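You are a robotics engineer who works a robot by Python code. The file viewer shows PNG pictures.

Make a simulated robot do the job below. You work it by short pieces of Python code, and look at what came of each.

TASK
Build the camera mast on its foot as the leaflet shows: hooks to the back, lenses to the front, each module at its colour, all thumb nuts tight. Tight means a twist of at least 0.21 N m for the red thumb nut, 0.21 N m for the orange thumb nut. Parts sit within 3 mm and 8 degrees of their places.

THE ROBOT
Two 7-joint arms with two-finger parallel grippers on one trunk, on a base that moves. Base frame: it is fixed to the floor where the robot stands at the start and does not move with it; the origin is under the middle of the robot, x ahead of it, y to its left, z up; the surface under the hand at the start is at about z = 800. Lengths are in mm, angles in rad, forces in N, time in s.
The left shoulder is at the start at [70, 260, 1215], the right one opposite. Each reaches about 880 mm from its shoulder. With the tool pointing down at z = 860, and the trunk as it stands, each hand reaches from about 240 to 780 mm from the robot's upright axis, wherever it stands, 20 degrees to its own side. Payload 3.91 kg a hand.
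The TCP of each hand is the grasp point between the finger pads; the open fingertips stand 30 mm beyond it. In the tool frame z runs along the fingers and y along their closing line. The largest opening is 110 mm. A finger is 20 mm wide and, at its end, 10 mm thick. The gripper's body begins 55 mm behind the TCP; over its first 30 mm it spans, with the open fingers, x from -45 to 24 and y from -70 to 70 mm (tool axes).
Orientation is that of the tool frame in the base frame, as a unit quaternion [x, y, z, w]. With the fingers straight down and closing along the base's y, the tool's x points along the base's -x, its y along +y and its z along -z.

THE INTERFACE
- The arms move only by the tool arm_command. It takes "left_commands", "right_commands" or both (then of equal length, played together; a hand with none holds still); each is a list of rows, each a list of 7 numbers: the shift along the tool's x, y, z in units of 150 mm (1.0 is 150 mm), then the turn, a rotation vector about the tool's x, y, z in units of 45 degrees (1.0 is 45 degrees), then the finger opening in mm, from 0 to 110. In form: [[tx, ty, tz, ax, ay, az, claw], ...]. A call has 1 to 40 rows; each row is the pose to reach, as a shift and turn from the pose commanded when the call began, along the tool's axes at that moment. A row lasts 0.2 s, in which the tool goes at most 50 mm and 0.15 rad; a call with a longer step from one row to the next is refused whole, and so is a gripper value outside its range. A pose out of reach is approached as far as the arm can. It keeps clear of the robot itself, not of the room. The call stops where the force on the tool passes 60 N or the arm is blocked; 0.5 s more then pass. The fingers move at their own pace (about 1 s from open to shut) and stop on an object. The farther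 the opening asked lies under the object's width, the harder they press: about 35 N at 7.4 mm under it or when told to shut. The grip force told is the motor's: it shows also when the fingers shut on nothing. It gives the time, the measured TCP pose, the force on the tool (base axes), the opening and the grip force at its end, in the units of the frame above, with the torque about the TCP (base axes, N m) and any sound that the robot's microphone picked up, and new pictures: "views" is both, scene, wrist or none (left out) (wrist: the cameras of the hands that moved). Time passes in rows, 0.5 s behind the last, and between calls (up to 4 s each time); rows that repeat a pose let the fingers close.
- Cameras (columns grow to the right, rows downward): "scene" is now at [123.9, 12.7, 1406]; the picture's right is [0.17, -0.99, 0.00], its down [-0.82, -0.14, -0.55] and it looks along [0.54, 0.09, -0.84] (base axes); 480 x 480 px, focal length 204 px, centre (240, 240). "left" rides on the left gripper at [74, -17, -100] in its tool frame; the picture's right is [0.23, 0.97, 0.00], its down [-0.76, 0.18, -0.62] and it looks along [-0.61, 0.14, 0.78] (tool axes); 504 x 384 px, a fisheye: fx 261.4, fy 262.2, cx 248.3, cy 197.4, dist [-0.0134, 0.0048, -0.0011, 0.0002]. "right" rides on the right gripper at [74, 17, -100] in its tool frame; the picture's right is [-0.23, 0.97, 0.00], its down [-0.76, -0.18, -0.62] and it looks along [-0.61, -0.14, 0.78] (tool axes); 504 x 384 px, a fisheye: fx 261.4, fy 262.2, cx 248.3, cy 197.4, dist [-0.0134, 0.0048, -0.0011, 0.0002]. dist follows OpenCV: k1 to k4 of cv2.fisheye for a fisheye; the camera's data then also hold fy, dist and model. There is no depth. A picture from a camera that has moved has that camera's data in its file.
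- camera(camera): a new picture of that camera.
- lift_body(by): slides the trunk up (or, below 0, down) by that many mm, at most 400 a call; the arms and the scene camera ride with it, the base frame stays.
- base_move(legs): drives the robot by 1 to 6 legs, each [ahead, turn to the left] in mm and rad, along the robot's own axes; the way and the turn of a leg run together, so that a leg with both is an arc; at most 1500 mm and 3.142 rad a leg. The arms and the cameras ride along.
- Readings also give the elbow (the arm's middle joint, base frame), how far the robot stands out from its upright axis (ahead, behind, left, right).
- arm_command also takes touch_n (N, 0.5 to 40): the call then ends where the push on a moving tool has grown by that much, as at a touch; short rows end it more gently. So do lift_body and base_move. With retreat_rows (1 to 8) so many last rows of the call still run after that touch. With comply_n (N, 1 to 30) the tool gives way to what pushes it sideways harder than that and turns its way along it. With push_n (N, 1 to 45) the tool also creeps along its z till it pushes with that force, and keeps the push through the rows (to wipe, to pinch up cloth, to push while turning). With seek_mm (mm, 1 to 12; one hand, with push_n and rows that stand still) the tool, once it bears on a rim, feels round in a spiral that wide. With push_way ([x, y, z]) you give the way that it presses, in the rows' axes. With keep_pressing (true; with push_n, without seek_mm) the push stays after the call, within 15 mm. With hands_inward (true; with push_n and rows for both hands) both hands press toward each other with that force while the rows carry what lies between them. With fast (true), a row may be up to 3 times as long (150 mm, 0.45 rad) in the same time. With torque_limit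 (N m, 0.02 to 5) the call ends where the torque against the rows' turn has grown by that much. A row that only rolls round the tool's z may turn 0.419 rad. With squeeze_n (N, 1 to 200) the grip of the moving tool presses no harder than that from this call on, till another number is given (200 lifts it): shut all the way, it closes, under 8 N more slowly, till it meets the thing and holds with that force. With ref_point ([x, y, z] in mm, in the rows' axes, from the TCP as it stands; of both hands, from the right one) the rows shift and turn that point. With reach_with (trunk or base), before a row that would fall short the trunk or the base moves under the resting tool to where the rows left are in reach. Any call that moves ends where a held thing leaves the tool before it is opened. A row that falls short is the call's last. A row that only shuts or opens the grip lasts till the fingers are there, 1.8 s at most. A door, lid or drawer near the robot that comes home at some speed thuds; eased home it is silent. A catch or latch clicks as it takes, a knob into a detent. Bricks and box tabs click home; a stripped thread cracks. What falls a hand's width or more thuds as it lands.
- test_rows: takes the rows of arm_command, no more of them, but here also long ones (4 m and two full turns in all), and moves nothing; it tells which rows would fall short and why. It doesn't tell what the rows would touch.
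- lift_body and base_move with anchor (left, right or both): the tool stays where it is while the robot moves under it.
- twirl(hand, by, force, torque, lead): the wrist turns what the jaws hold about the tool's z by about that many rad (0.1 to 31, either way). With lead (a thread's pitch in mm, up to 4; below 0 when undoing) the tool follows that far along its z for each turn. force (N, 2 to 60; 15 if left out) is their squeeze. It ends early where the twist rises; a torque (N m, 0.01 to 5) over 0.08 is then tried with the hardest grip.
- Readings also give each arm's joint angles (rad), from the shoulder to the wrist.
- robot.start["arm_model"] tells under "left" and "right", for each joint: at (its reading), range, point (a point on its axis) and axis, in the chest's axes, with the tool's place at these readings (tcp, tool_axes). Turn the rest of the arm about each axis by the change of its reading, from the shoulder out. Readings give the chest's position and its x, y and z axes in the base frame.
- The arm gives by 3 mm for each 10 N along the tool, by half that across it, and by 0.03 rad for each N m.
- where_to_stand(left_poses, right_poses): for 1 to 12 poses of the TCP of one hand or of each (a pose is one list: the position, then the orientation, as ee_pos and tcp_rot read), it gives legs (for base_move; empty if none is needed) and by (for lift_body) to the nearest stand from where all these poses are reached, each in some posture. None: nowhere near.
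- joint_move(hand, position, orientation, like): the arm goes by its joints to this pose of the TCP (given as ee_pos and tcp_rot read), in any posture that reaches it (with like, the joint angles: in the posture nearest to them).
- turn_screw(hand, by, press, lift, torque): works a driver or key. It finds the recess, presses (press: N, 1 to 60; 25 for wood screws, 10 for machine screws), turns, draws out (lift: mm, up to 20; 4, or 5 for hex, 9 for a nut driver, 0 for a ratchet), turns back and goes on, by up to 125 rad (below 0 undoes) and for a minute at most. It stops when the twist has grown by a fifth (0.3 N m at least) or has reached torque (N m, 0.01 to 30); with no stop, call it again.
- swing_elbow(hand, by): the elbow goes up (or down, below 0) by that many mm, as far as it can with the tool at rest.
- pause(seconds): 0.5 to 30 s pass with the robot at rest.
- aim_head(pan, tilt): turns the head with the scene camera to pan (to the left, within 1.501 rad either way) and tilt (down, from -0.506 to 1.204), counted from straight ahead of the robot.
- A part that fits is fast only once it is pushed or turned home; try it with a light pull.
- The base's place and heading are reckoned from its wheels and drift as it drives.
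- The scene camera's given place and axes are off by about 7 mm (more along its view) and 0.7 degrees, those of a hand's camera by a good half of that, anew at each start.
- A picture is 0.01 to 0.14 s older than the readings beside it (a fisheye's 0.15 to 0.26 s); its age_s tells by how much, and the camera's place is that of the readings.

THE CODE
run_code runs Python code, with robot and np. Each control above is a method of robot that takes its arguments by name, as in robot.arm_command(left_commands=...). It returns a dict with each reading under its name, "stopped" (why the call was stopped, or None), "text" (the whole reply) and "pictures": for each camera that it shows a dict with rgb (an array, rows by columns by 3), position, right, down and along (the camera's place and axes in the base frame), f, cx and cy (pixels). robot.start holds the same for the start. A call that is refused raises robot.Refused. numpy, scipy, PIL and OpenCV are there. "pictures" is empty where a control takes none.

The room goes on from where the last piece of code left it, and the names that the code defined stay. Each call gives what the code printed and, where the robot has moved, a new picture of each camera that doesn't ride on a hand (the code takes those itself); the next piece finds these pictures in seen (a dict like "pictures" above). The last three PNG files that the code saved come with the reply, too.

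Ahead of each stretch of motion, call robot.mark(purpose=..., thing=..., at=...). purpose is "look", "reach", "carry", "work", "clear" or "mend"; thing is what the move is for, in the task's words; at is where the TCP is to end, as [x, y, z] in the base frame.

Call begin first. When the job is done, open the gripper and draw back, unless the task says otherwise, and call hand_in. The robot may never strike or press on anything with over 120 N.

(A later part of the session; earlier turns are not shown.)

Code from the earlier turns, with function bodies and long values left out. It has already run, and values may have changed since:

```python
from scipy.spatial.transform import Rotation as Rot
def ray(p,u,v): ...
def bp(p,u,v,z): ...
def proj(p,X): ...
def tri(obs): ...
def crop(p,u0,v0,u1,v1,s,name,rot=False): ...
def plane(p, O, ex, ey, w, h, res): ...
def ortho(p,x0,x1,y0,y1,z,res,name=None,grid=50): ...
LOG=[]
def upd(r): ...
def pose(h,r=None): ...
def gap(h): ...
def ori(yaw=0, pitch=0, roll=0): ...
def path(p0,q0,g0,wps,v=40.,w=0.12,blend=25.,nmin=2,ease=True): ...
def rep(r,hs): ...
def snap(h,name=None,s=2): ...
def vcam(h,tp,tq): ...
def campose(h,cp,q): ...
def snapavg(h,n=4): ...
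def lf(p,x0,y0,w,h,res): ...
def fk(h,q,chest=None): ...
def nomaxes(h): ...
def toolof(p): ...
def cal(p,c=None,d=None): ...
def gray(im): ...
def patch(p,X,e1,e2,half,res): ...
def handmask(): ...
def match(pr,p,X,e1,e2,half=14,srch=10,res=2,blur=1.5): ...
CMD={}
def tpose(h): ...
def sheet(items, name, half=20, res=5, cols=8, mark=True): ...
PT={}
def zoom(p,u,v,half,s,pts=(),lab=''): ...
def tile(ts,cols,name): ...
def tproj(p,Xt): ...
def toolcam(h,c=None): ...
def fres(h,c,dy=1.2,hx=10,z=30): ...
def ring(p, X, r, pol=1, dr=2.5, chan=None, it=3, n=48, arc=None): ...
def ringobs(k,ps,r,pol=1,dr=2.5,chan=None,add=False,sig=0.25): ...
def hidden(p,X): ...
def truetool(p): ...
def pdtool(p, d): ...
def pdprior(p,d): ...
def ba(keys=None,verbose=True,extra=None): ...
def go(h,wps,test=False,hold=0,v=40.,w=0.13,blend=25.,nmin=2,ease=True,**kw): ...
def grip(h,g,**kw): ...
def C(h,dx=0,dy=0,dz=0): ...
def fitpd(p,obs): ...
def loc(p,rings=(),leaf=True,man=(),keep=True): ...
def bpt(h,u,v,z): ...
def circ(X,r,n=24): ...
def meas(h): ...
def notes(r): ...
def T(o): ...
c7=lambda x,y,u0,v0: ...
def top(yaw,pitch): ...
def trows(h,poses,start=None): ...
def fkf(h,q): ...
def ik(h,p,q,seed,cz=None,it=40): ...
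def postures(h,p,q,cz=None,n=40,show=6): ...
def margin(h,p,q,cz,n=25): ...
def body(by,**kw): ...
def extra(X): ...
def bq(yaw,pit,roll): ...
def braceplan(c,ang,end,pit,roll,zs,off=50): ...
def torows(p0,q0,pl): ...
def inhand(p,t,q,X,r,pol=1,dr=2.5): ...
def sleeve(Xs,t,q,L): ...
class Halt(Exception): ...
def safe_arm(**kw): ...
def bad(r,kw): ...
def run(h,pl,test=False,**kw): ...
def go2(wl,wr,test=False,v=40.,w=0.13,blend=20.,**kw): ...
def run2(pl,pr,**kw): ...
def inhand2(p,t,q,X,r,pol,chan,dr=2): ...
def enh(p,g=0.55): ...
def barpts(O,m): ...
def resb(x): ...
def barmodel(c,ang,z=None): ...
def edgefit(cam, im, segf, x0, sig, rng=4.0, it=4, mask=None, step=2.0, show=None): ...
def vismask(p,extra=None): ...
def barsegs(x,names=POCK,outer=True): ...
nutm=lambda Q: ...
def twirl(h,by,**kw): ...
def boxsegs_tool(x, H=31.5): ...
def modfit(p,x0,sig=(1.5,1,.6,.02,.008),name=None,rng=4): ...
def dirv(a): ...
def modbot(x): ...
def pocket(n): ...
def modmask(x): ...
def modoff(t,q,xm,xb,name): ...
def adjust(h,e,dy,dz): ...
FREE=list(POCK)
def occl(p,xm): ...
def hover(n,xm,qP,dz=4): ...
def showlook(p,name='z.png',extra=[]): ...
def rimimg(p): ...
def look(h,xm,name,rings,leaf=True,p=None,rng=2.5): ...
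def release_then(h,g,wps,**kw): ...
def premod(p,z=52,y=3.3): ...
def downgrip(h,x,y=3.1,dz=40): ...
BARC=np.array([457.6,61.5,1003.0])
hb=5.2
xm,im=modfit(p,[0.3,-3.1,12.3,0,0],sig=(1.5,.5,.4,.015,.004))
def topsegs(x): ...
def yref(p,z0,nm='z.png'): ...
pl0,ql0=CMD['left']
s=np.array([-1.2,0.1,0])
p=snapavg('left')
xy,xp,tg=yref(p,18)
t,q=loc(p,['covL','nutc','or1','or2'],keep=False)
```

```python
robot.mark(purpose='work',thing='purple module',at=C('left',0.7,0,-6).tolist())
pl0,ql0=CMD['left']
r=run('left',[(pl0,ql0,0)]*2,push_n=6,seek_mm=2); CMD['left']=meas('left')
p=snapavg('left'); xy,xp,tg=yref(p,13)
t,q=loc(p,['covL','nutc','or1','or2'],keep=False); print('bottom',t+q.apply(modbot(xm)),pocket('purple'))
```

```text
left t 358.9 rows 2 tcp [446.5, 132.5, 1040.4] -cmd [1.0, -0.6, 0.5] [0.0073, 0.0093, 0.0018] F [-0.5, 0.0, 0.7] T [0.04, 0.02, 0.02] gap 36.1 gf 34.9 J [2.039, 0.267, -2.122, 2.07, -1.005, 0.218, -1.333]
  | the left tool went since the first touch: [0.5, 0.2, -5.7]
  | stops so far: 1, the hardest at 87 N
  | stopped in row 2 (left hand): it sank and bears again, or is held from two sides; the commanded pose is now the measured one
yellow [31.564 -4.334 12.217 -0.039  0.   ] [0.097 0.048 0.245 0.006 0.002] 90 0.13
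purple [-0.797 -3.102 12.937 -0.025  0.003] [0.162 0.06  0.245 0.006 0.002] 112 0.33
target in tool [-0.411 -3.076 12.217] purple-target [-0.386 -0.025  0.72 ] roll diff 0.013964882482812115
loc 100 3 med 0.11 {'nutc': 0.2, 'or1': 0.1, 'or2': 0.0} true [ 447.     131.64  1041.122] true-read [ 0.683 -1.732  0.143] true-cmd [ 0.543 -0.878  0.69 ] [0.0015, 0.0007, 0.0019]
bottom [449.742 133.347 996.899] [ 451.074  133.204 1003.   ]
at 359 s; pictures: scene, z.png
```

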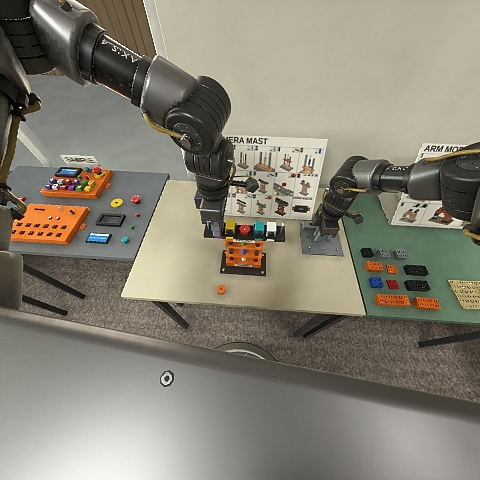

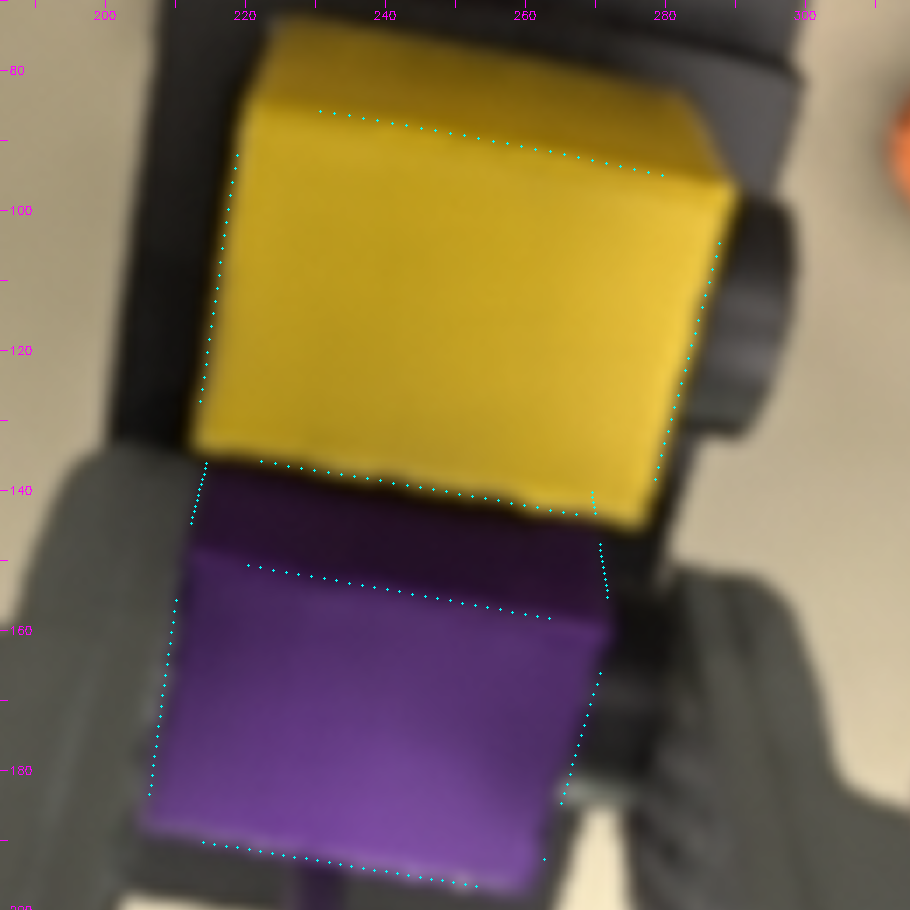

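```python
FREE.remove('purple')
for i in range(78,101): print(i,LOG[i]['hand'],np.round(LOG[i].get('tp',[0,0,0])),end='; ')
S=snapavg('scene'); crop(S,170,120,300,260,7,'s.png')
P95=LOG[95]; crop(P95,230,120,504,330,4,'l.png')
crop(LOG[100],0,0,200,200,5,'l2.png')
L=np.array([PT[k] for k in PT if k.startswith('_l')]); c0=L.mean(0); nrm=np.linalg.svd(L-c0)[2][2]; print(c0,nrm)
```

```text
78 right [ 452.  100. 1038.]; 79 left [493. 304. 883.]; 80 left [491. 306. 842.]; 81 right [ 452.  100. 1106.]; 82 left [492. 306. 843.]; 83 right [ 604. -194.  886.]; 84 left [ 461.  -13. 1050.]; 85 right [ 603. -196.  849.]; 86 left [ 461.  -13. 1050.]; 87 left [ 463.  -11. 1049.]; 88 left [ 462.  -11. 1038.]; 89 left [408. 395. 882.]; 90 left [408. 397. 844.]; 91 left [ 458.   22. 1051.]; 92 left [ 458.   23. 1048.]; 93 left [ 458.   24. 1046.]; 94 left [ 458.   23. 1040.]; 95 left [632. 278. 883.]; 96 left [632. 278. 844.]; 97 left [ 448.  131. 1050.]; 98 left [ 449.  132. 1049.]; 99 left [ 447.  132. 1045.]; 100 left [ 447.  132. 1040.]; [735.314 -72.446 886.26 ] [-0.862 -0.087  0.5  ]
at 359 s; pictures: s.png, l.png, l2.png
```

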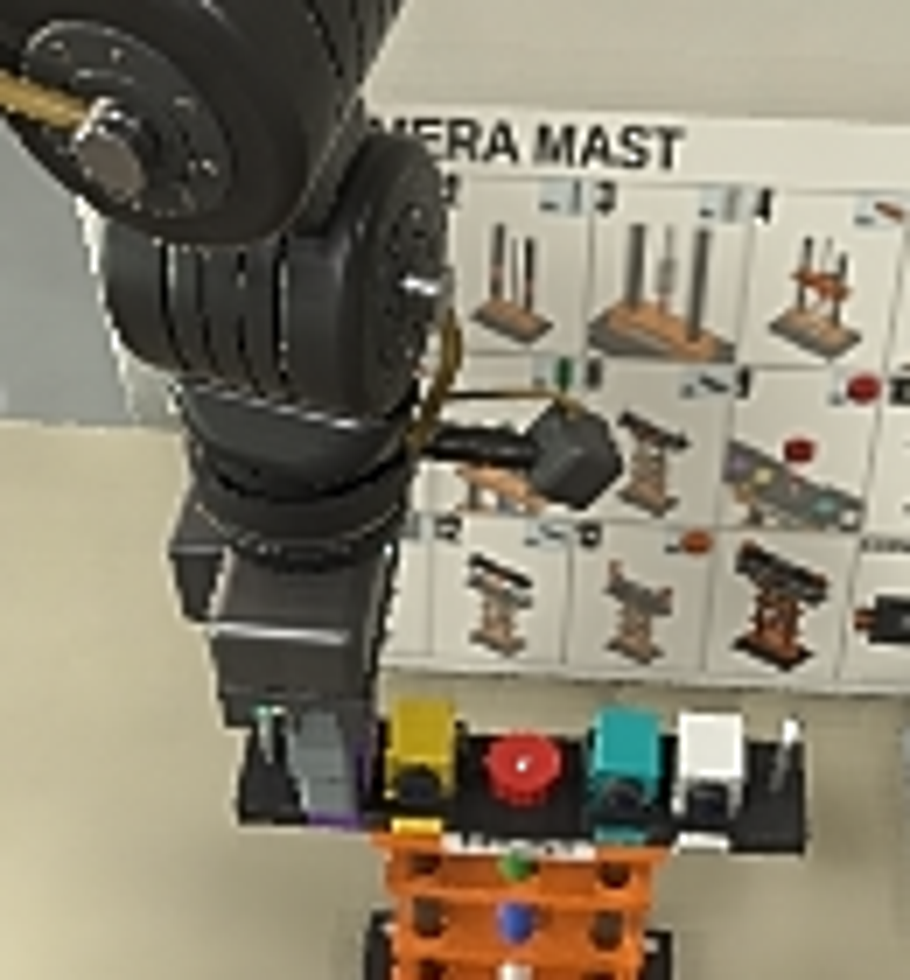

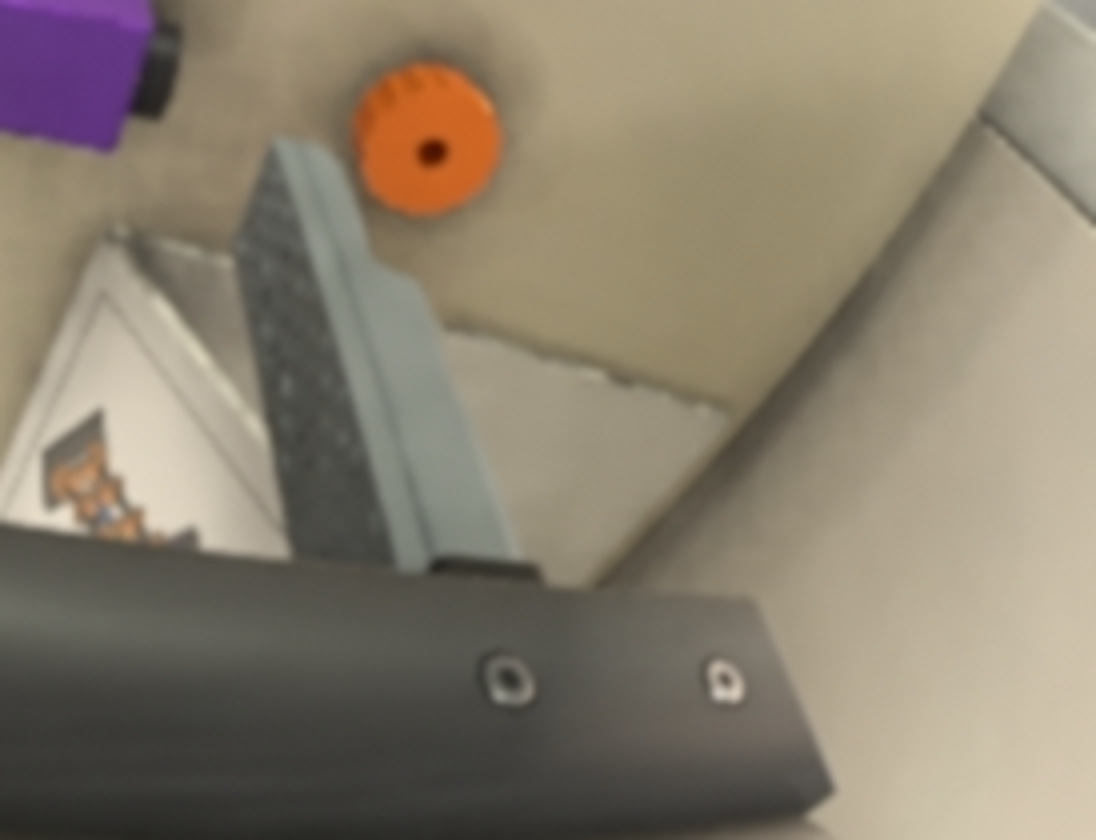

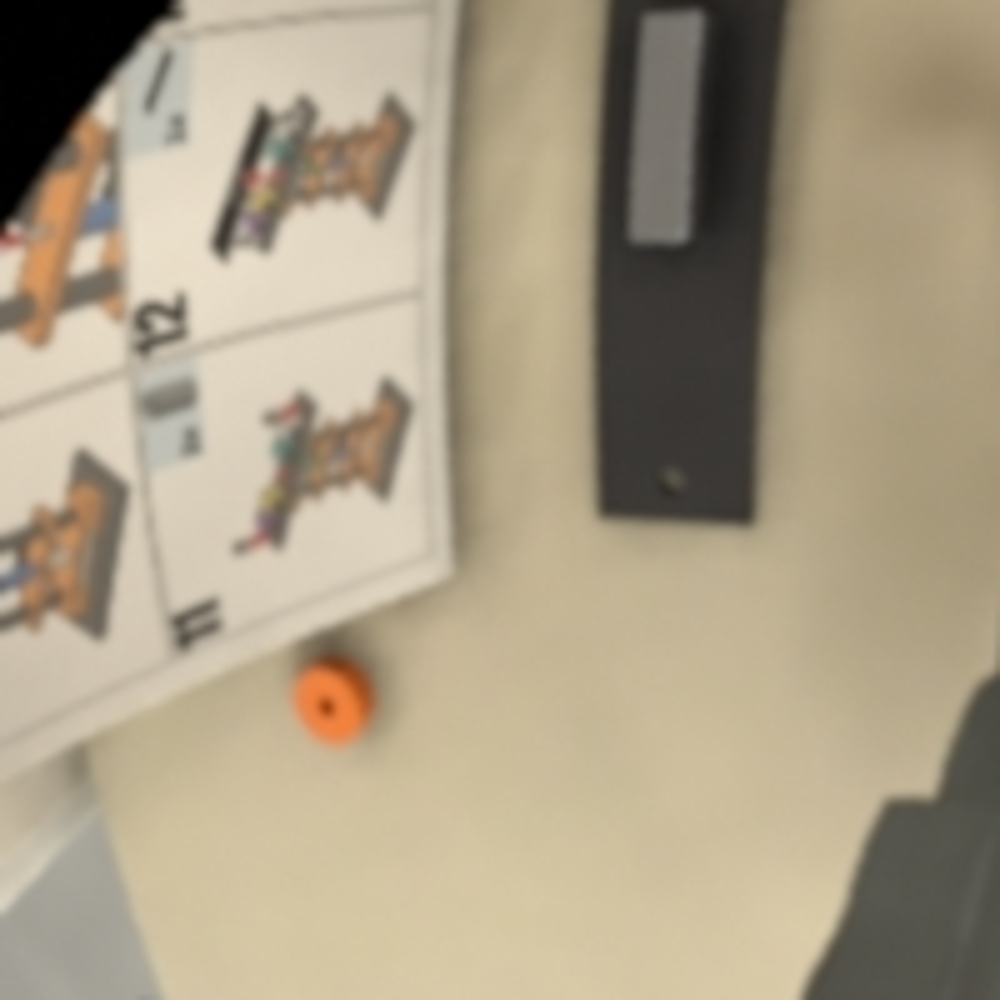

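```python
def onplane(p,u,v):
    c=cal(p); d=ray(c,u,v); o=c['position']; return o+d*((c0-o)@nrm)/(d@nrm)
for u,v in((90.5,114.5),(40,137),(2,155)): print('100',onplane(LOG[100],u,v))
for u,v in((230+118/4,120+232/4),(230+260/4,120+410/4)): print('95',onplane(P95,u,v))
for u,v in((230+118/4,120+232/4),(230+450/4,120+328/4),(230+732/4,120+412/4),(230+985/4,120+118/4)): print('base',bp(cal(P95),u,v,801))
print(bp(cal(P95),230+431/4,120+152/4,815.3))
print(onplane(S,208,134),onplane(S,327,140))
```

```text
100 [657.376 235.898 805.497]
100 [700.771 242.289 881.338]
100 [731.218 243.957 934.061]
95 [659.275 242.768 809.957]
95 [683.729 245.497 852.544]
base [662.239 237.402 801.   ]
base [744.71  246.483 801.   ]
base [847.099 258.791 801.   ]
base [849.329 369.495 801.   ]
[703.272 287.846 815.3  ]
[ 806.085  249.1   1063.886] [ 846.286 -165.718 1061.202]
at 359 s; pictures: none, as the robot has not moved
```

```python
stL=BARC+100*dirv(hb+90); stR=BARC-100*dirv(hb+90); stL[2]=stR[2]=1047
loc(LOG[81],['nutc','or1','or2','covL','covR'],keep=False)
ts=[]
for i,X in((86,stR),(87,stR),(91,stR),(81,stL),(97,stL),(98,stL)):
    P=LOG[i]; c=cal(P); u=proj(c,X); pts=np.vstack([proj(c,circ(X,2.1,12)),proj(c,circ(X-[0,0,44],3,12))])
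    ts.append(zoom(P,int(u[0]),int(u[1])-15,25,8,pts,str(i)))
tile(ts,3,'z.png')
qN=top(-83.5,30); PT['or2']=np.array([703.6,287.2,815.3])
gN=np.array([*PT['or2'][:2],814.5])-qN.apply([-2,0,23]); print(gN)
pl0,ql0=CMD['left']
print(trows('left',[(pl0+[0,0,55],ql0),((640,305,1010),qN),(gN+[0,0,40],qN),(gN,qN),((600,300,1010),qN),((442,230,1110),qN),(stL+[0,15,50],qN),(stL+[0,0,25],top(-83.5,0))]))
cc=(PT['covR']+PT['covL'])/2; pr0,qr0=CMD['right']
print(trows('right',[(pr0+[0,0,40],qr0),(stR+[0,0,47],qr0),(stL+[0,-8,47],ori(95.6,15)),(cc+[0,0,250],ori(97.7)),(cc+[0,0,30],ori(97.7)),(cc+[0,0,250],ori(97.7)),((457,61,1090),ori(95.6))]))
for yw in (95,60,30,0): print(yw,trows('right',[(pr0+[0,0,40],qr0),((457,61,1100),ori(95.6)),((345,100,1080),ori(yw)),((345,117,837),ori(yw))])[:300])
```

```text
loc 81 20 med 0.12 {'nutc': 0.1, 'or1': 0.1, 'or2': 0.1, 'covL': 0.1, 'covR': 0.3} true [ 450.504  100.194 1106.516] true-read [ 0.165 -0.715 -0.333] true-cmd [-151.085  297.832  256.802] [0.0036, -0.0042, -0.0012]
[702.494 296.905 835.419]
every row is in reach
right hand would fall short: row 3, 4, 5, 6, 7 (row 3: the arm would meet the other arm; short by 95.0 mm and 0.14 rad; the last pose is in reach with the trunk moved by -200.0 mm; with reach_with the robot looks for a place from which the rows are in reach)
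95 right hand would fall short: row 2, 3, 4 (row 2: the arm would meet the other arm; short by 19.0 mm and 0.0 rad; the last pose is in reach with the trunk moved by -100.0 mm; with reach_with the robot looks for a place from which the rows are in reach)
60 right hand would fall short: row 2, 3, 4 (row 2: the arm would meet the other arm; short by 19.0 mm and 0.0 rad; the last pose is in reach with the trunk moved by -100.0 mm; with reach_with the robot looks for a place from which the rows are in reach)
30 right hand would fall short: row 2, 3, 4 (row 2: the arm would meet the other arm; short by 19.0 mm and 0.0 rad; the last pose is in reach with the trunk moved by -100.0 mm; with reach_with the robot looks for a place from which the rows are in reach)
0 right hand would fall short: row 2, 3, 4 (row 2: the arm would meet the other arm; short by 19.0 mm and 0.0 rad; the last pose is in reach with the trunk moved by -100.0 mm; with reach_with the robot looks for a place from which the rows are in reach)
at 359 s; pictures: scene, z.png
```

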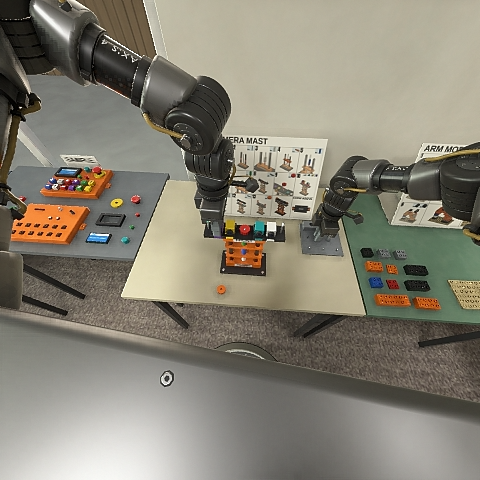

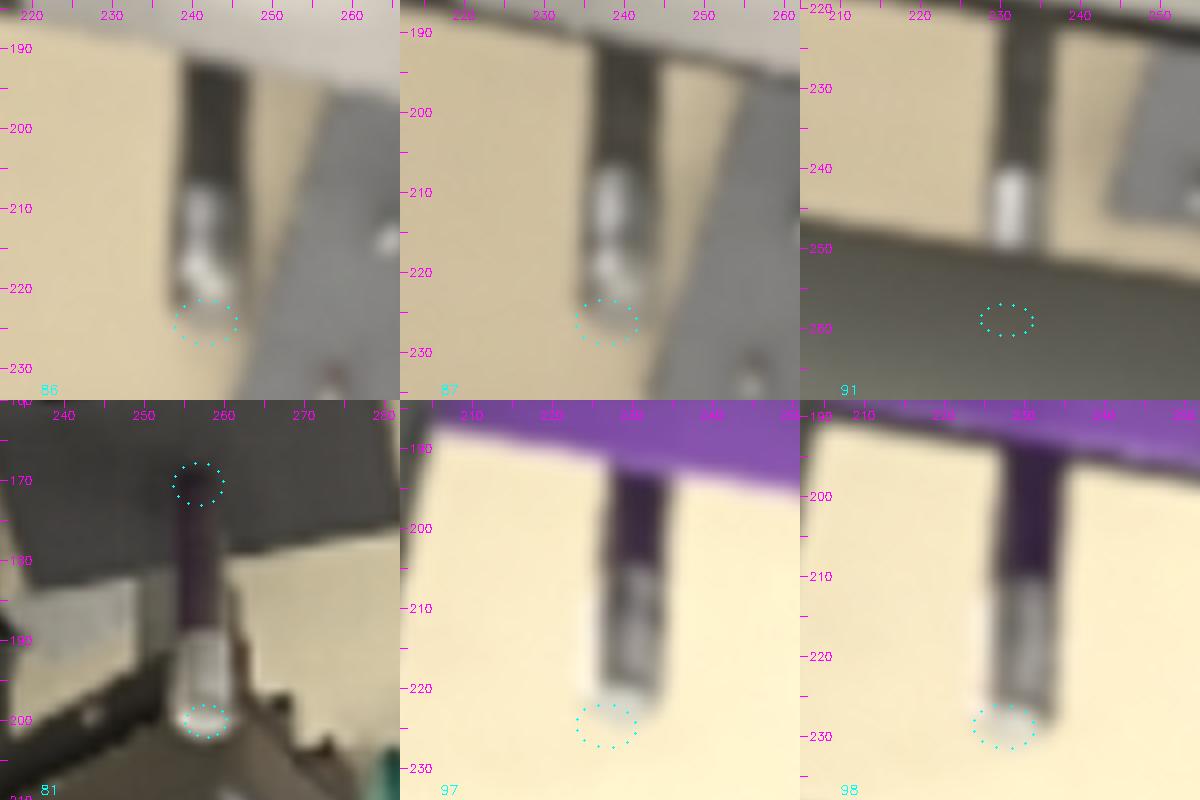

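```python
hb=5.55; BARC=np.array([457.5,61.5,1002.7])
stL=BARC+100*dirv(hb+90); stR=BARC-100*dirv(hb+90); stL[2]=stR[2]=1046.7
pl0,ql0=CMD['left']; pr0,qr0=CMD['right']
SPt=np.array([-0.26,0.1,15.3]); SPL=26.3
hS=stR+[0,0,5]-qr0.apply(SPt+[0,0,SPL])
robot.mark(purpose='carry',thing='grey spacer',at=hS.tolist())
wl=[(pl0+[0,0,35],None,47,25),(pl0+[15,15,58],None,47),((560,250,1070),top(-84,16),47),((670,310,960),qN,47),(gN+[0,6,42],qN,47)]
wr=[(pr0+[0,0,28],None,0,14),((575,-165,980),None),((492,-70,1098),None),(hS+[0,0,10],None),(hS,None,0,8)]
PL=release_then('left',47,wl,v=40,blend=20); PR=path(pr0,qr0,0,wr,v=40,blend=20); n=max(len(PL),len(PR)); print(len(PL),len(PR))
PL=release_then('left',47,wl,v=40,blend=20,nmin=n-2); PR=path(pr0,qr0,0,wr,v=40,blend=20,nmin=n)
run2(PL,PR)
R5=snapavg('right'); L5=snapavg('left'); crop(R5,0,0,504,384,2,'r.png'); crop(L5,0,0,504,384,2,'l.png')
```

```text
17 14
left t 362.9 tcp [702.9, 304.5, 879.6] -cmd [0.4, 1.6, 2.2] F [-0.2, 0.1, 0.6] gap 46.6 0.1
right t 362.9 tcp [468.6, -38.0, 1093.6] -cmd [1.3, 0.3, 0.3] F [0.2, -0.2, -0.1] gap 12.7 35.1
  | stops so far: 1, the hardest at 87 N
at 363 s; pictures: scene, r.png, l.png
```

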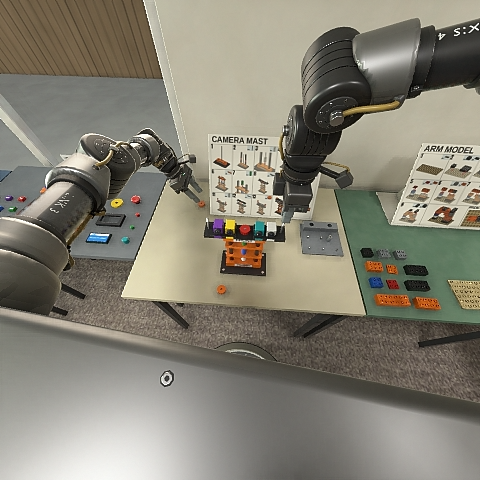

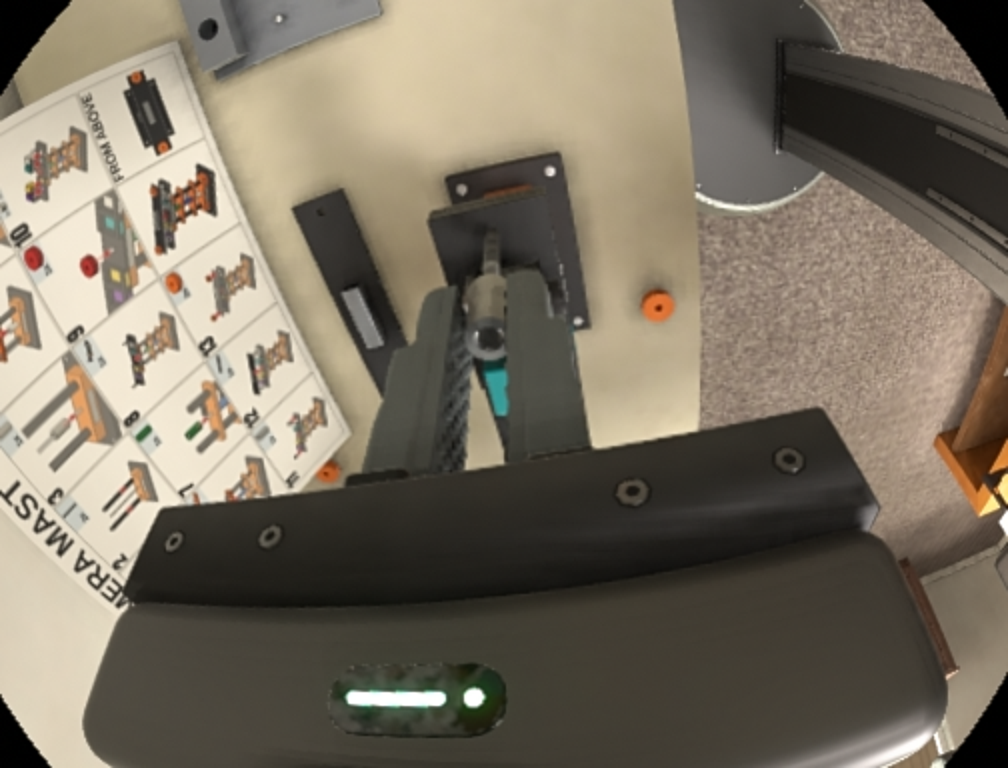

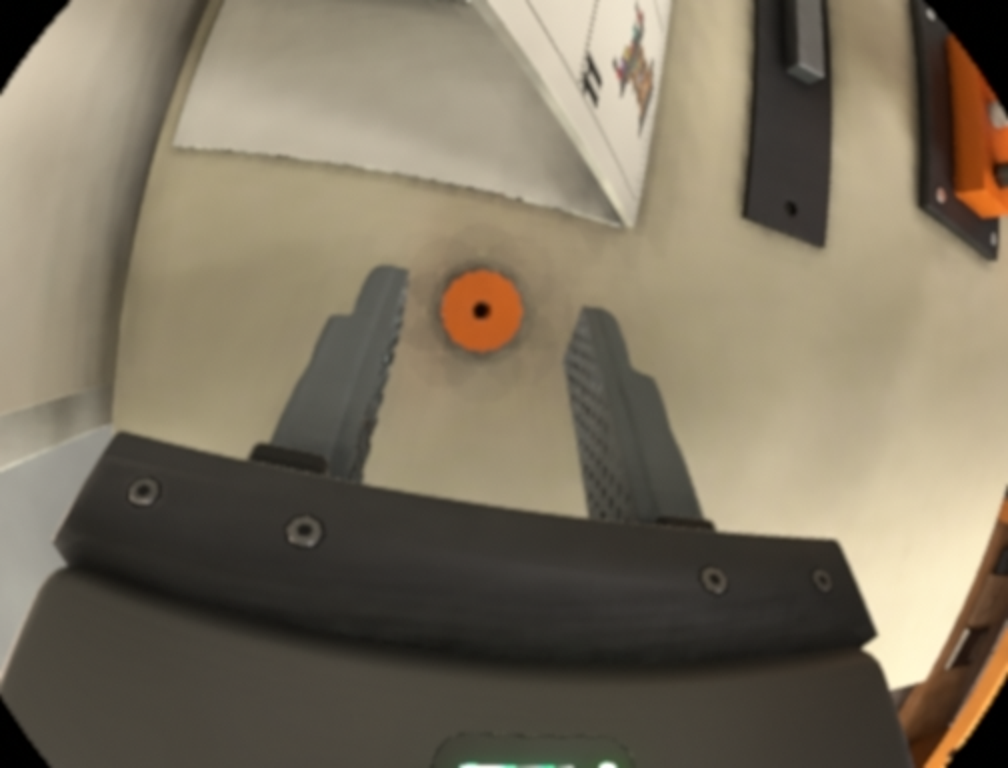

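```python
t,q=loc(R5,['scrBR','scrFR','scrFL','or1','covR','tb1'],keep=False)
c=cal(R5); top_=t+q.apply(SPt); print(inhand(R5,t,q,top_,7,-1,1.5),inhand(R5,t,q,top_,3.6,1,1.2))
bot=t+q.apply(SPt+[0,0,SPL]); print('bottom',bot,'stud',stR,bot-stR)
pts=np.vstack([proj(c,circ(top_,7)),proj(c,circ(bot,7)),proj(c,circ(stR,3,10)),proj(c,circ(stR-[0,0,44],3,10))])
sh=[]; xb,sd,n,me=edgefit(c,R5['rgb'],lambda x:(Rot.from_euler('z',x[3]).apply(np.array([(24,-90,0),(24,-112,0),(-24,-95,0),(-24,-112,0)],float))+x[:3]).reshape(-1,2,3),[*BARC,np.radians(hb)],[1,.01,.01,.003],show=sh,step=1); print(xb,n,me)
tile([zoom(R5,245,140,45,9,pts),zoom(R5,245,140,45,9,sh[1])],2,'z.png')
tl,ql=loc(L5,['covL','scrBL'],leaf=False,keep=False)
Y,rr,e=ring(L5,PT['or2'],14,-1,3,chan=[1,0,-1]); print(Y,rr,e,ring(L5,PT['or2'],2.8,1,2)); print(ql.inv().apply(Y-tl))
```

```text
loc 102 40 med 0.12 {'scrBR': 0.3, 'scrFR': 0.2, 'scrFL': 0.2, 'or1': 0.1, 'covR': 0.5, 'tb1': 0.2} true [ 467.693  -37.806 1093.805] true-read [-0.576 -0.611  0.216] true-cmd [0.396 0.474 0.505] [0.0031, 0.0003, 0.0019]
(array([-0.759,  0.761, 15.302]), np.float64(7.55), 0.19) (array([-1.291,  0.255, 15.303]), np.float64(3.83), 0.25)
bottom [ 467.553  -37.427 1052.206] stud [ 467.171  -38.031 1046.7  ] [0.381 0.604 5.506]
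[ 457.7     61.5   1002.7      0.097] 34 0.25
loc 103 2 med 0.06 {'covL': 0.1, 'scrBL': 0.0} true [702.929 304.304 879.985] true-read [ 0.394  0.1   -0.244] true-cmd [0.435 1.399 2.566] [0.0002, -0.0036, 0.0053]
[704.523 287.587 815.3  ] 14.04782342768471 0.11266690560232906 (array([704.697, 287.594, 815.3  ]), np.float64(2.7040307849586394), 0.08711915950227134)
[-17.814   0.633  64.408]
at 363 s; pictures: z.png
```

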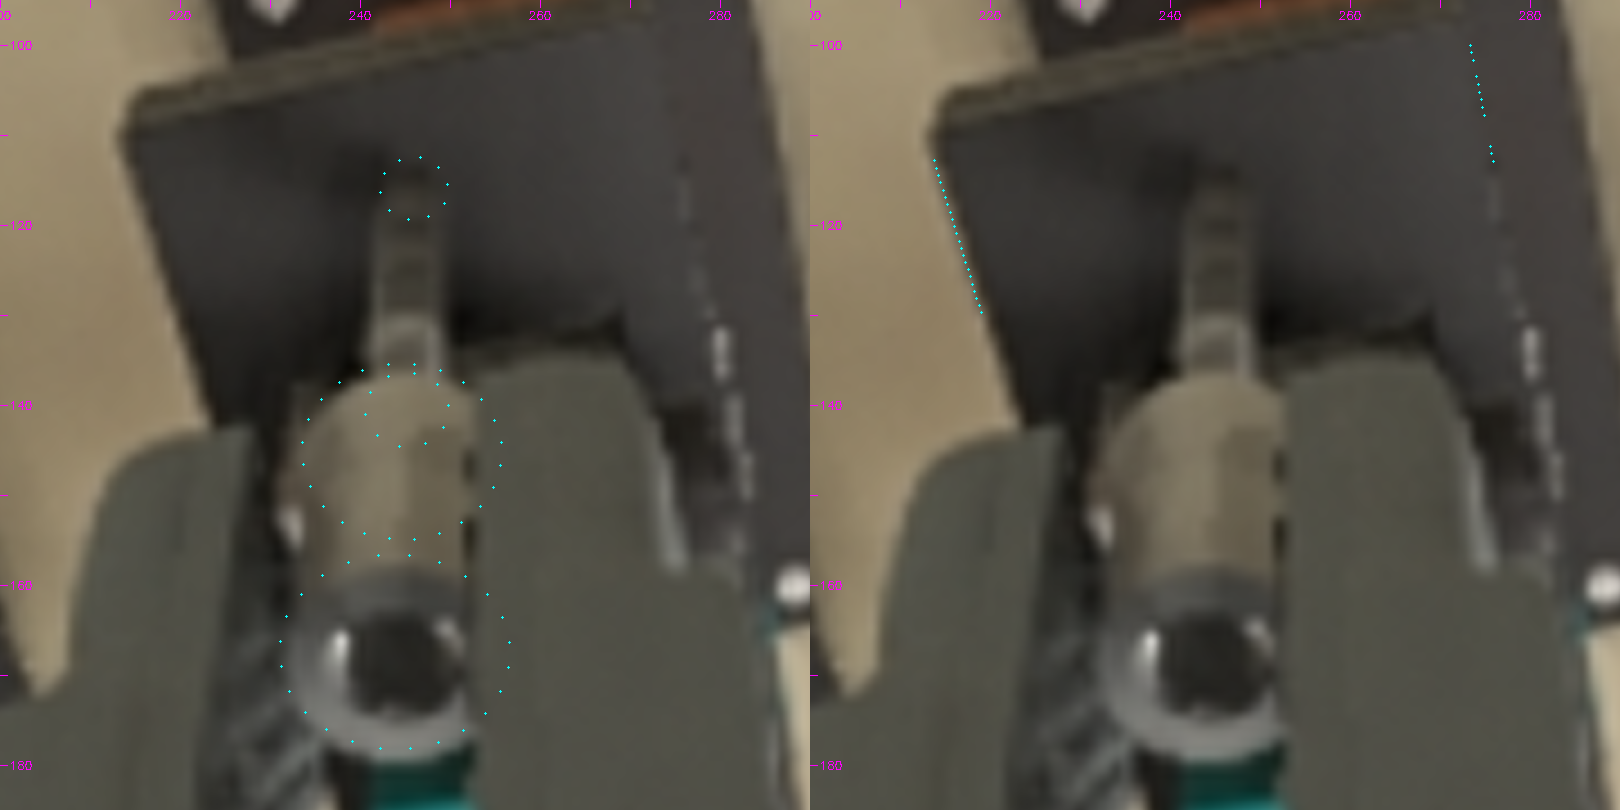

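```python
pr0,qr0=CMD['right']; s=np.array([-0.3,-1.1,0])
r=run('right',[(pr0+s+[0,0,-d],qr0,0) for d in (1.5,3.5,6,9,14,24,34,43,47,50,52.5)],touch_n=5)
R6=snapavg('right'); t,q=loc(R6,['scrBR','scrFR','or1','covR','tb1'],keep=False); print('bottom',t+q.apply(SPt+[0,0,SPL]))
tile([zoom(R6,245,160,50,8)],1,'z.png')
```

```text
right t 366.4 rows 11 tcp [467.6, -38.9, 1044.1] -cmd [0.6, 0.5, 0.2] [0.0054, 0.001, 0.0062] F [0.4, -1.1, 0.8] T [-0.01, -0.03, 0.05] gap 12.7 gf 35.2 J [1.929, 0.08, -1.944, 1.826, -1.145, 0.264, 1.632]
  | stops so far: 1, the hardest at 87 N
  | stopped in row 11 (right hand): the force on the tool changed by as much as was asked; the commanded pose now lies on the row's line, as far along as the tool got
loc 104 32 med 0.11 {'scrBR': 0.3, 'scrFR': 0.1, 'or1': 0.1, 'tb1': 0.1} true [ 466.931  -38.533 1043.473] true-read [-0.111  0.525 -0.499] true-cmd [-0.065  0.847 -0.502] [0.0038, 0.0007, 0.0034]
bottom [ 466.774  -38.126 1001.874]
at 366 s; pictures: scene, z.png
```

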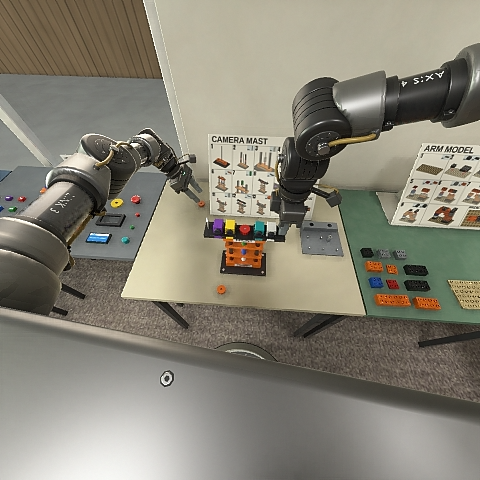

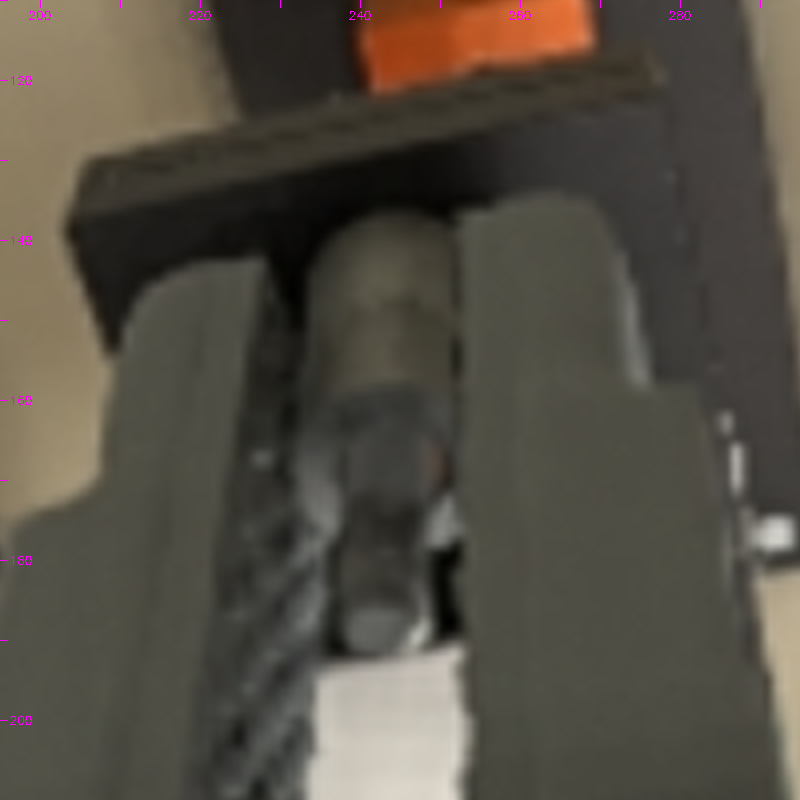

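```python
c=cal(R6); 
for z in (1045,1046,1047,1048): print(z,bp(c,242.6,188.8,z))
pl0,ql0=CMD['left']; pr0,qr0=CMD['right']
qS=ori(95.6,15); gS=PT['sp2']+[0.1,-0.1,-7]-qS.apply([0.5,0,22]); hvS=gS+[0,0,34]
gN2=pl0+(np.array([Y[0],Y[1],814.5])-qN.apply([-2,0,23])-tl)+[0,0.5,1.0]
print(gN2,gN)
robot.mark(purpose='reach',thing='grey spacer and orange thumb nut',at=hvS.tolist())
PR=release_then('right',24,[(pr0+[0,0,30],None,24,22),(pr0+[8,-12,48],None,24),((560,-170,1030),ori(95.6,8),28),(hvS+[-4,0,45],qS,28),(hvS,qS,28)],v=42,blend=18)
PL=path(pl0,ql0,47,[(gN2+[0,0,16],None,45),(gN2,None,40)],nmin=7); PL+=[PL[-1]]*(len(PR)-len(PL))
run2(PL,PR)
R7=snapavg('right'); L7=snapavg('left'); crop(R7,0,0,504,384,2,'r.png'); crop(L7,0,0,504,384,2,'l.png')
t,q=loc(R7,['sp2','tb1','tb2'],leaf=False,keep=False); Ys,rr,e=ring(R7,PT['sp2'],7,-1,2); print(Ys,rr,e,'need',Ys+[0,0,-7]-qS.apply([0.5,0,22])-t)
tl,ql=loc(L7,['covL','scrBL'],leaf=False,keep=False); Y,rr,e=ring(L7,PT['or2'],14,-1,3,chan=[1,0,-1]); print(Y,rr,e,ql.inv().apply(Y-tl))
```

```text
1045 [ 467.352  -36.653 1045.   ]
1046 [ 467.225  -37.405 1046.   ]
1047 [ 467.099  -38.157 1047.   ]
1048 [ 466.972  -38.91  1048.   ]
[702.983 296.393 833.852] [702.494 296.905 835.419]
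left t 369.6 tcp [703.6, 297.3, 835.4] -cmd [0.6, 0.9, 1.5] F [0.2, -0.2, 0.3] gap 40.8 0.0
right t 369.6 tcp [610.3, -246.0, 881.0] -cmd [3.2, 1.7, -1.0] F [0.0, 0.9, -0.1] gap 27.7 0.1
  | stops so far: 1, the hardest at 87 N
loc 105 2 med 0.18 {'sp2': 0.1, 'tb2': 0.2} true [ 608.053 -245.588  880.627] true-read [-1.685 -0.365 -1.258] true-cmd [ 1.014  2.088 -1.372] [0.0062, 0.0032, 0.0049]
[ 606.585 -241.937  833.619] 7.0729228086591025 0.09429175706044823 need [ -0.959  -1.536 -32.628]
loc 106 1 med 0.14 {'covL': 0.1} true [702.637 297.349 835.65 ] true-read [ 0.86   0.063 -0.79 ] true-cmd [-0.346  0.956  1.798] [0.0008, 0.0015, 0.0047]
[703.455 286.787 815.3  ] 14.05432873447683 0.10329507191455178 [-0.986  0.404 22.918]
at 370 s; pictures: scene, r.png, l.png
```

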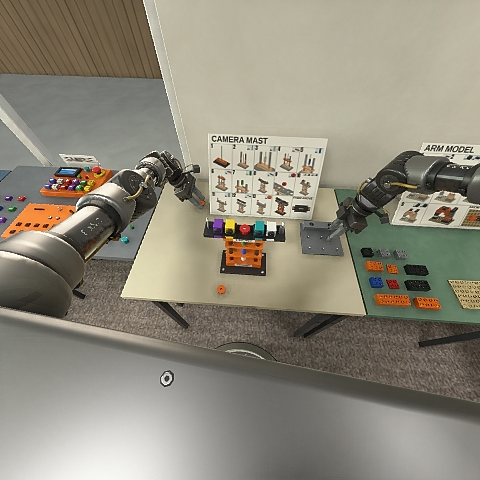

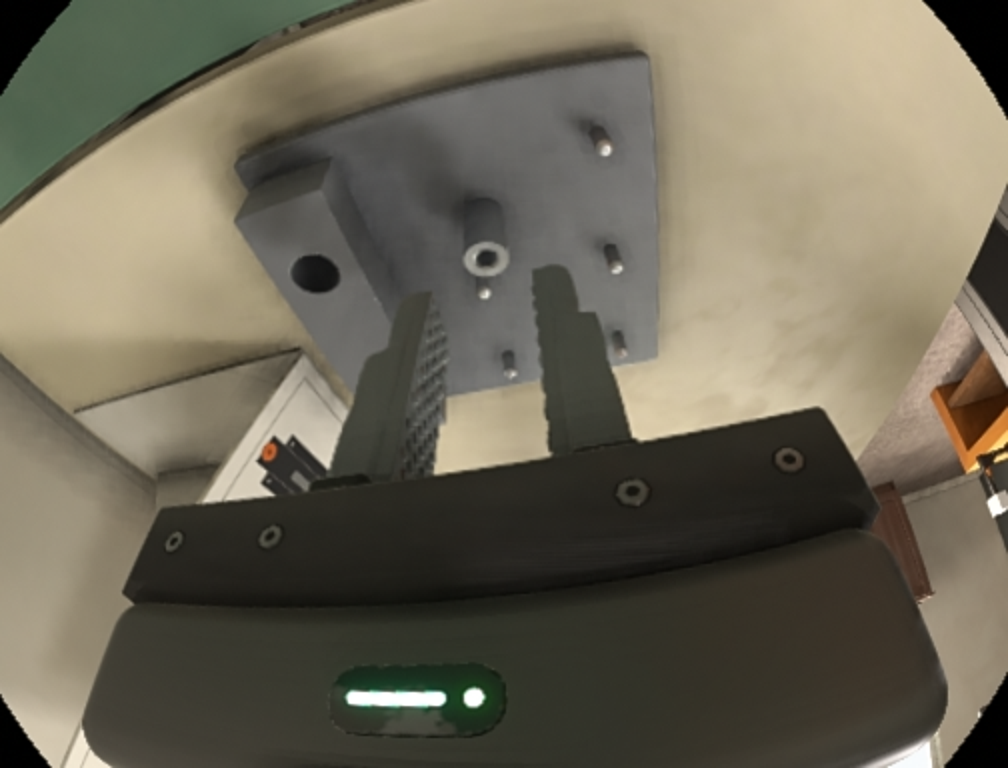

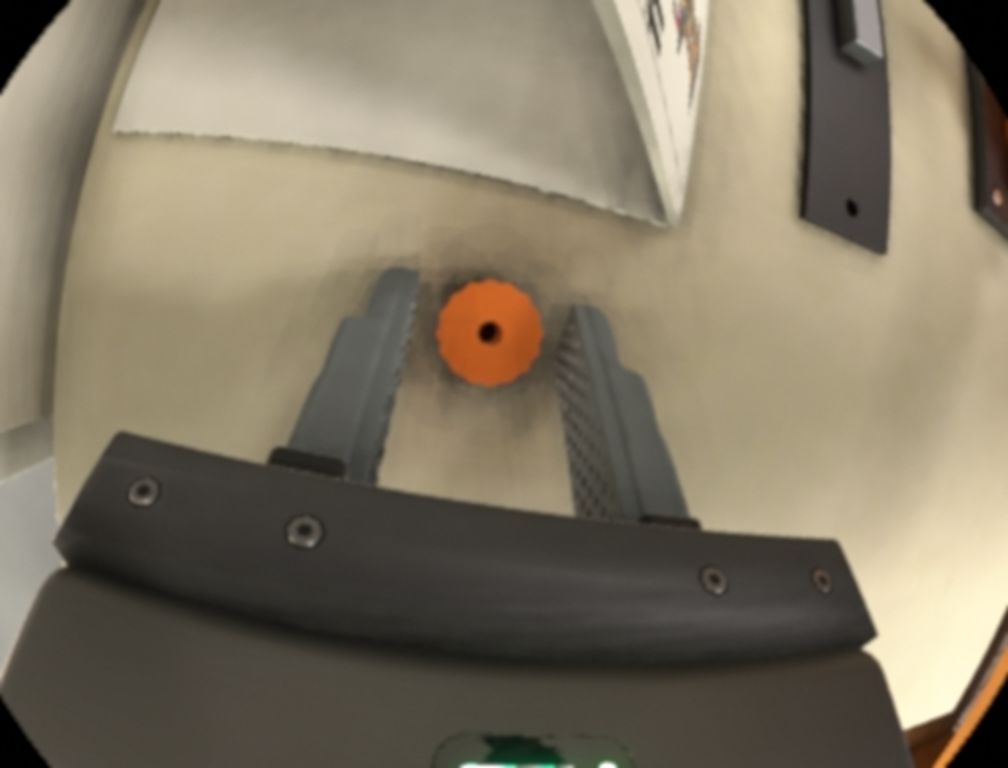

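```python
stR=np.array([467.1,-38.1,1046.9]); stL=np.array([447.9,161.0,1046.9])
pl0,ql0=CMD['left']; pr0,qr0=CMD['right']; d=Ys+[0,0,-7]-qS.apply([0.5,0,22])-t
robot.mark(purpose='reach',thing='grey spacer and orange thumb nut',at=(pr0+d).tolist())
PR=path(pr0,qr0,28,[(pr0+d+[0,0,16],None,26),(pr0+d,None,23)],nmin=5)+[(pr0+d,qr0,23),(pr0+d,qr0,0)]
PL=[(pl0,ql0,0)]*len(PR)
run2(PL,PR)
R8=snapavg('right'); L8=snapavg('left')
t,q=loc(R8,['tb1','tb2'],leaf=False,keep=False); o1=ring(R8,PT['sp2'],7,-1,1.5,arc=(60,330)); o2=ring(R8,PT['sp2'],3.6,1,1.2); print(o1,o2)
tl,ql=loc(L8,['covL','scrBL'],leaf=False,keep=False); Y,rr,e=ring(L8,PT['or2'],14,-1,3,chan=[1,0,-1]); print(Y,rr,e,ql.inv().apply(Y-tl),ring(L8,PT['or2'],2.8,1,2))
tile([zoom(R8,245,160,40,10,proj(cal(R8),np.vstack([circ(o2[0],7),circ(o2[0]-[0,0,SPL],7)]))),zoom(L8,245,165,40,10,proj(cal(L8),circ(Y,14)))],2,'z.png')
```

```text
left t 371.6 tcp [703.7, 297.5, 835.3] -cmd [0.7, 1.1, 1.4] F [-0.1, 0.4, 0.8] gap 26.4 35.3
right t 371.6 tcp [608.2, -248.3, 847.0] -cmd [2.1, 0.9, -2.4] F [-0.3, 0.1, 0.9] gap 12.8 34.7
  | stops so far: 1, the hardest at 87 N
loc 107 1 med 0.13 {'tb2': 0.1} true [ 606.804 -247.927  847.219] true-read [-1.084 -0.216 -0.95 ] true-cmd [ 0.724  1.284 -2.151] [0.0061, 0.0044, 0.0033]
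(array([ 606.166, -241.623,  833.619]), np.float64(6.95348759349122), 0.16785838371939654) (array([ 605.73 , -241.973,  833.619]), np.float64(3.5774329047184135), 0.16109323765865358)
loc 108 1 med 0.13 {'covL': 0.1} true [702.728 297.179 835.742] true-read [ 0.85  -0.093 -0.682] true-cmd [-0.255  0.786  1.89 ] [0.0004, 0.002, 0.0075]
[704.189 287.036 815.3  ] 13.911059779837395 0.19649703042745514 [-1.334 -0.266 22.826] (array([704.71 , 286.906, 815.3  ]), np.float64(2.4499956948190293), 0.14682220693294212)
at 372 s; pictures: scene, z.png
```

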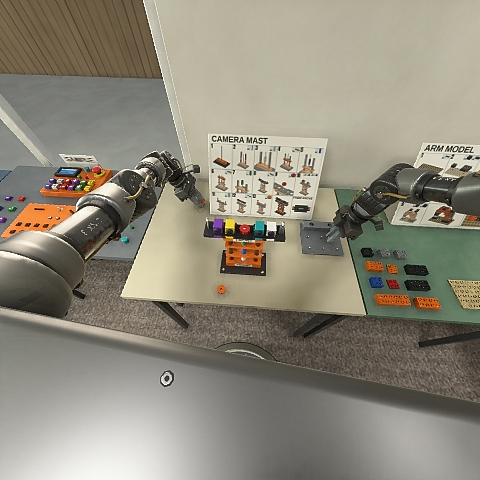

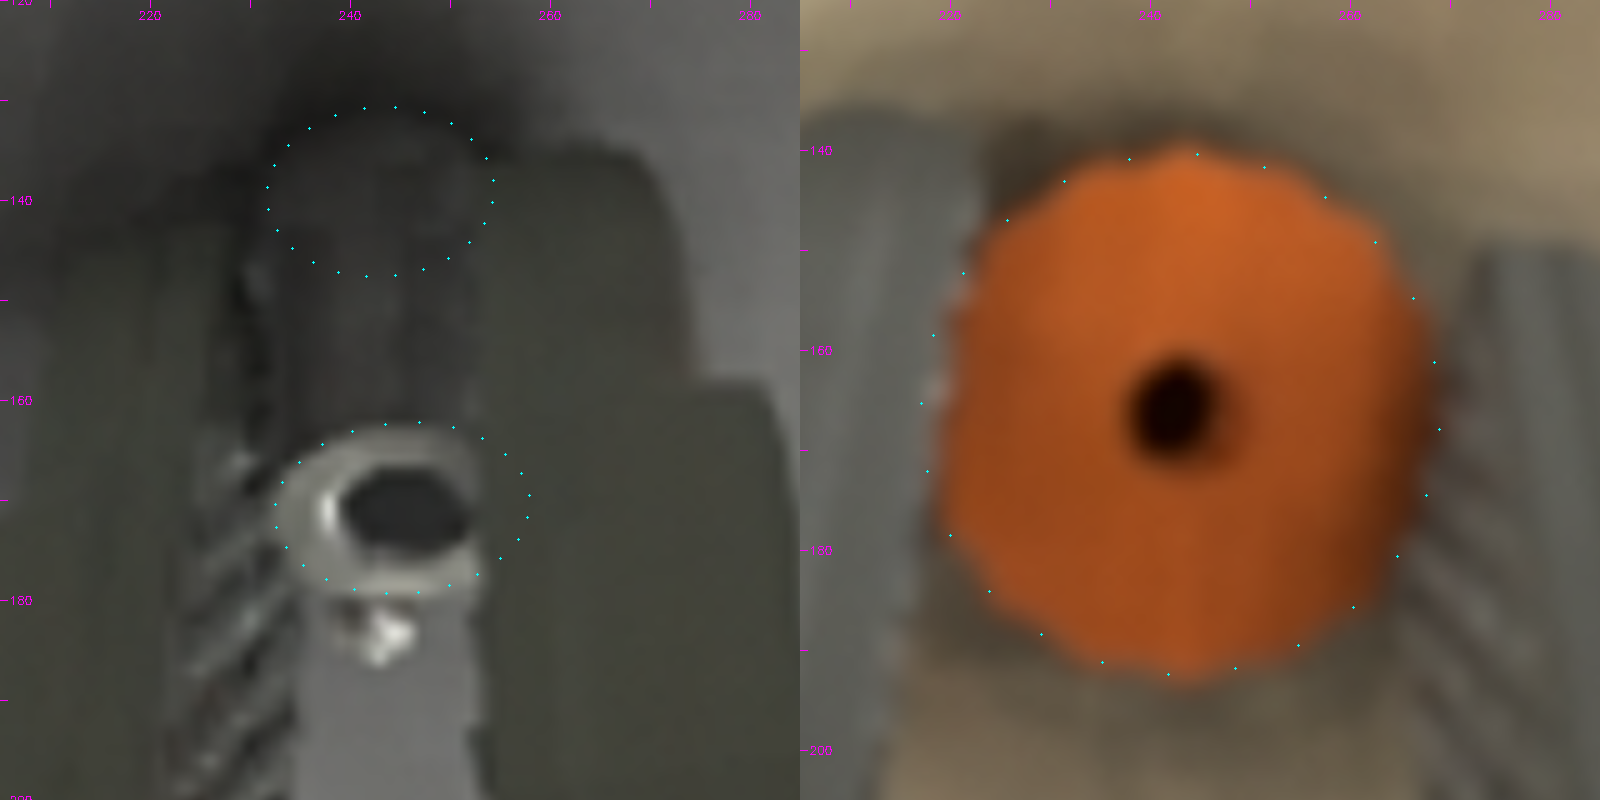

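```python
SP2=sleeve(np.array([606.1,-241.9,833.62]),t,q,SPL); print(SP2)
NUT2=sleeve(Y,tl,ql,14.6); print(NUT2)
pl0,ql0=CMD['left']; pr0,qr0=CMD['right']
hS=stL+[0,0,5]-qS.apply(SP2['bot'])+[-0.4,-0.6,0]
wait=np.array([436.,258,1090]); qW=top(-84.4,30)
print(proj(toolcam('left'),qW.inv().apply(stL+[0,0,3]-wait)))
wl=[(pl0+[0,6,35],None,0,18),((620,325,980),None),((470,285,1075),qW),(wait,qW)]
wr=[(pr0+[0,0,28],None,0,14),((585,-200,960),None),((520,-40,1085),None),((458,125,1104),None),(hS+[0,0,10],None),(hS,None,0,8)]
go2(wl,wr,test=True,v=42)
```

```text
{'top': array([-2.245,  0.041, 14.721]), 'up': array([-0.265,  0.   , -0.964]), 'bot': array([ 4.728,  0.041, 40.08 ])}
{'top': array([-1.334, -0.266, 22.826]), 'up': array([ 0.499,  0.   , -0.866]), 'bot': array([-8.626, -0.266, 35.475])}
[263.982  35.285]
18 every row is in reach
at 372 s; pictures: scene
```

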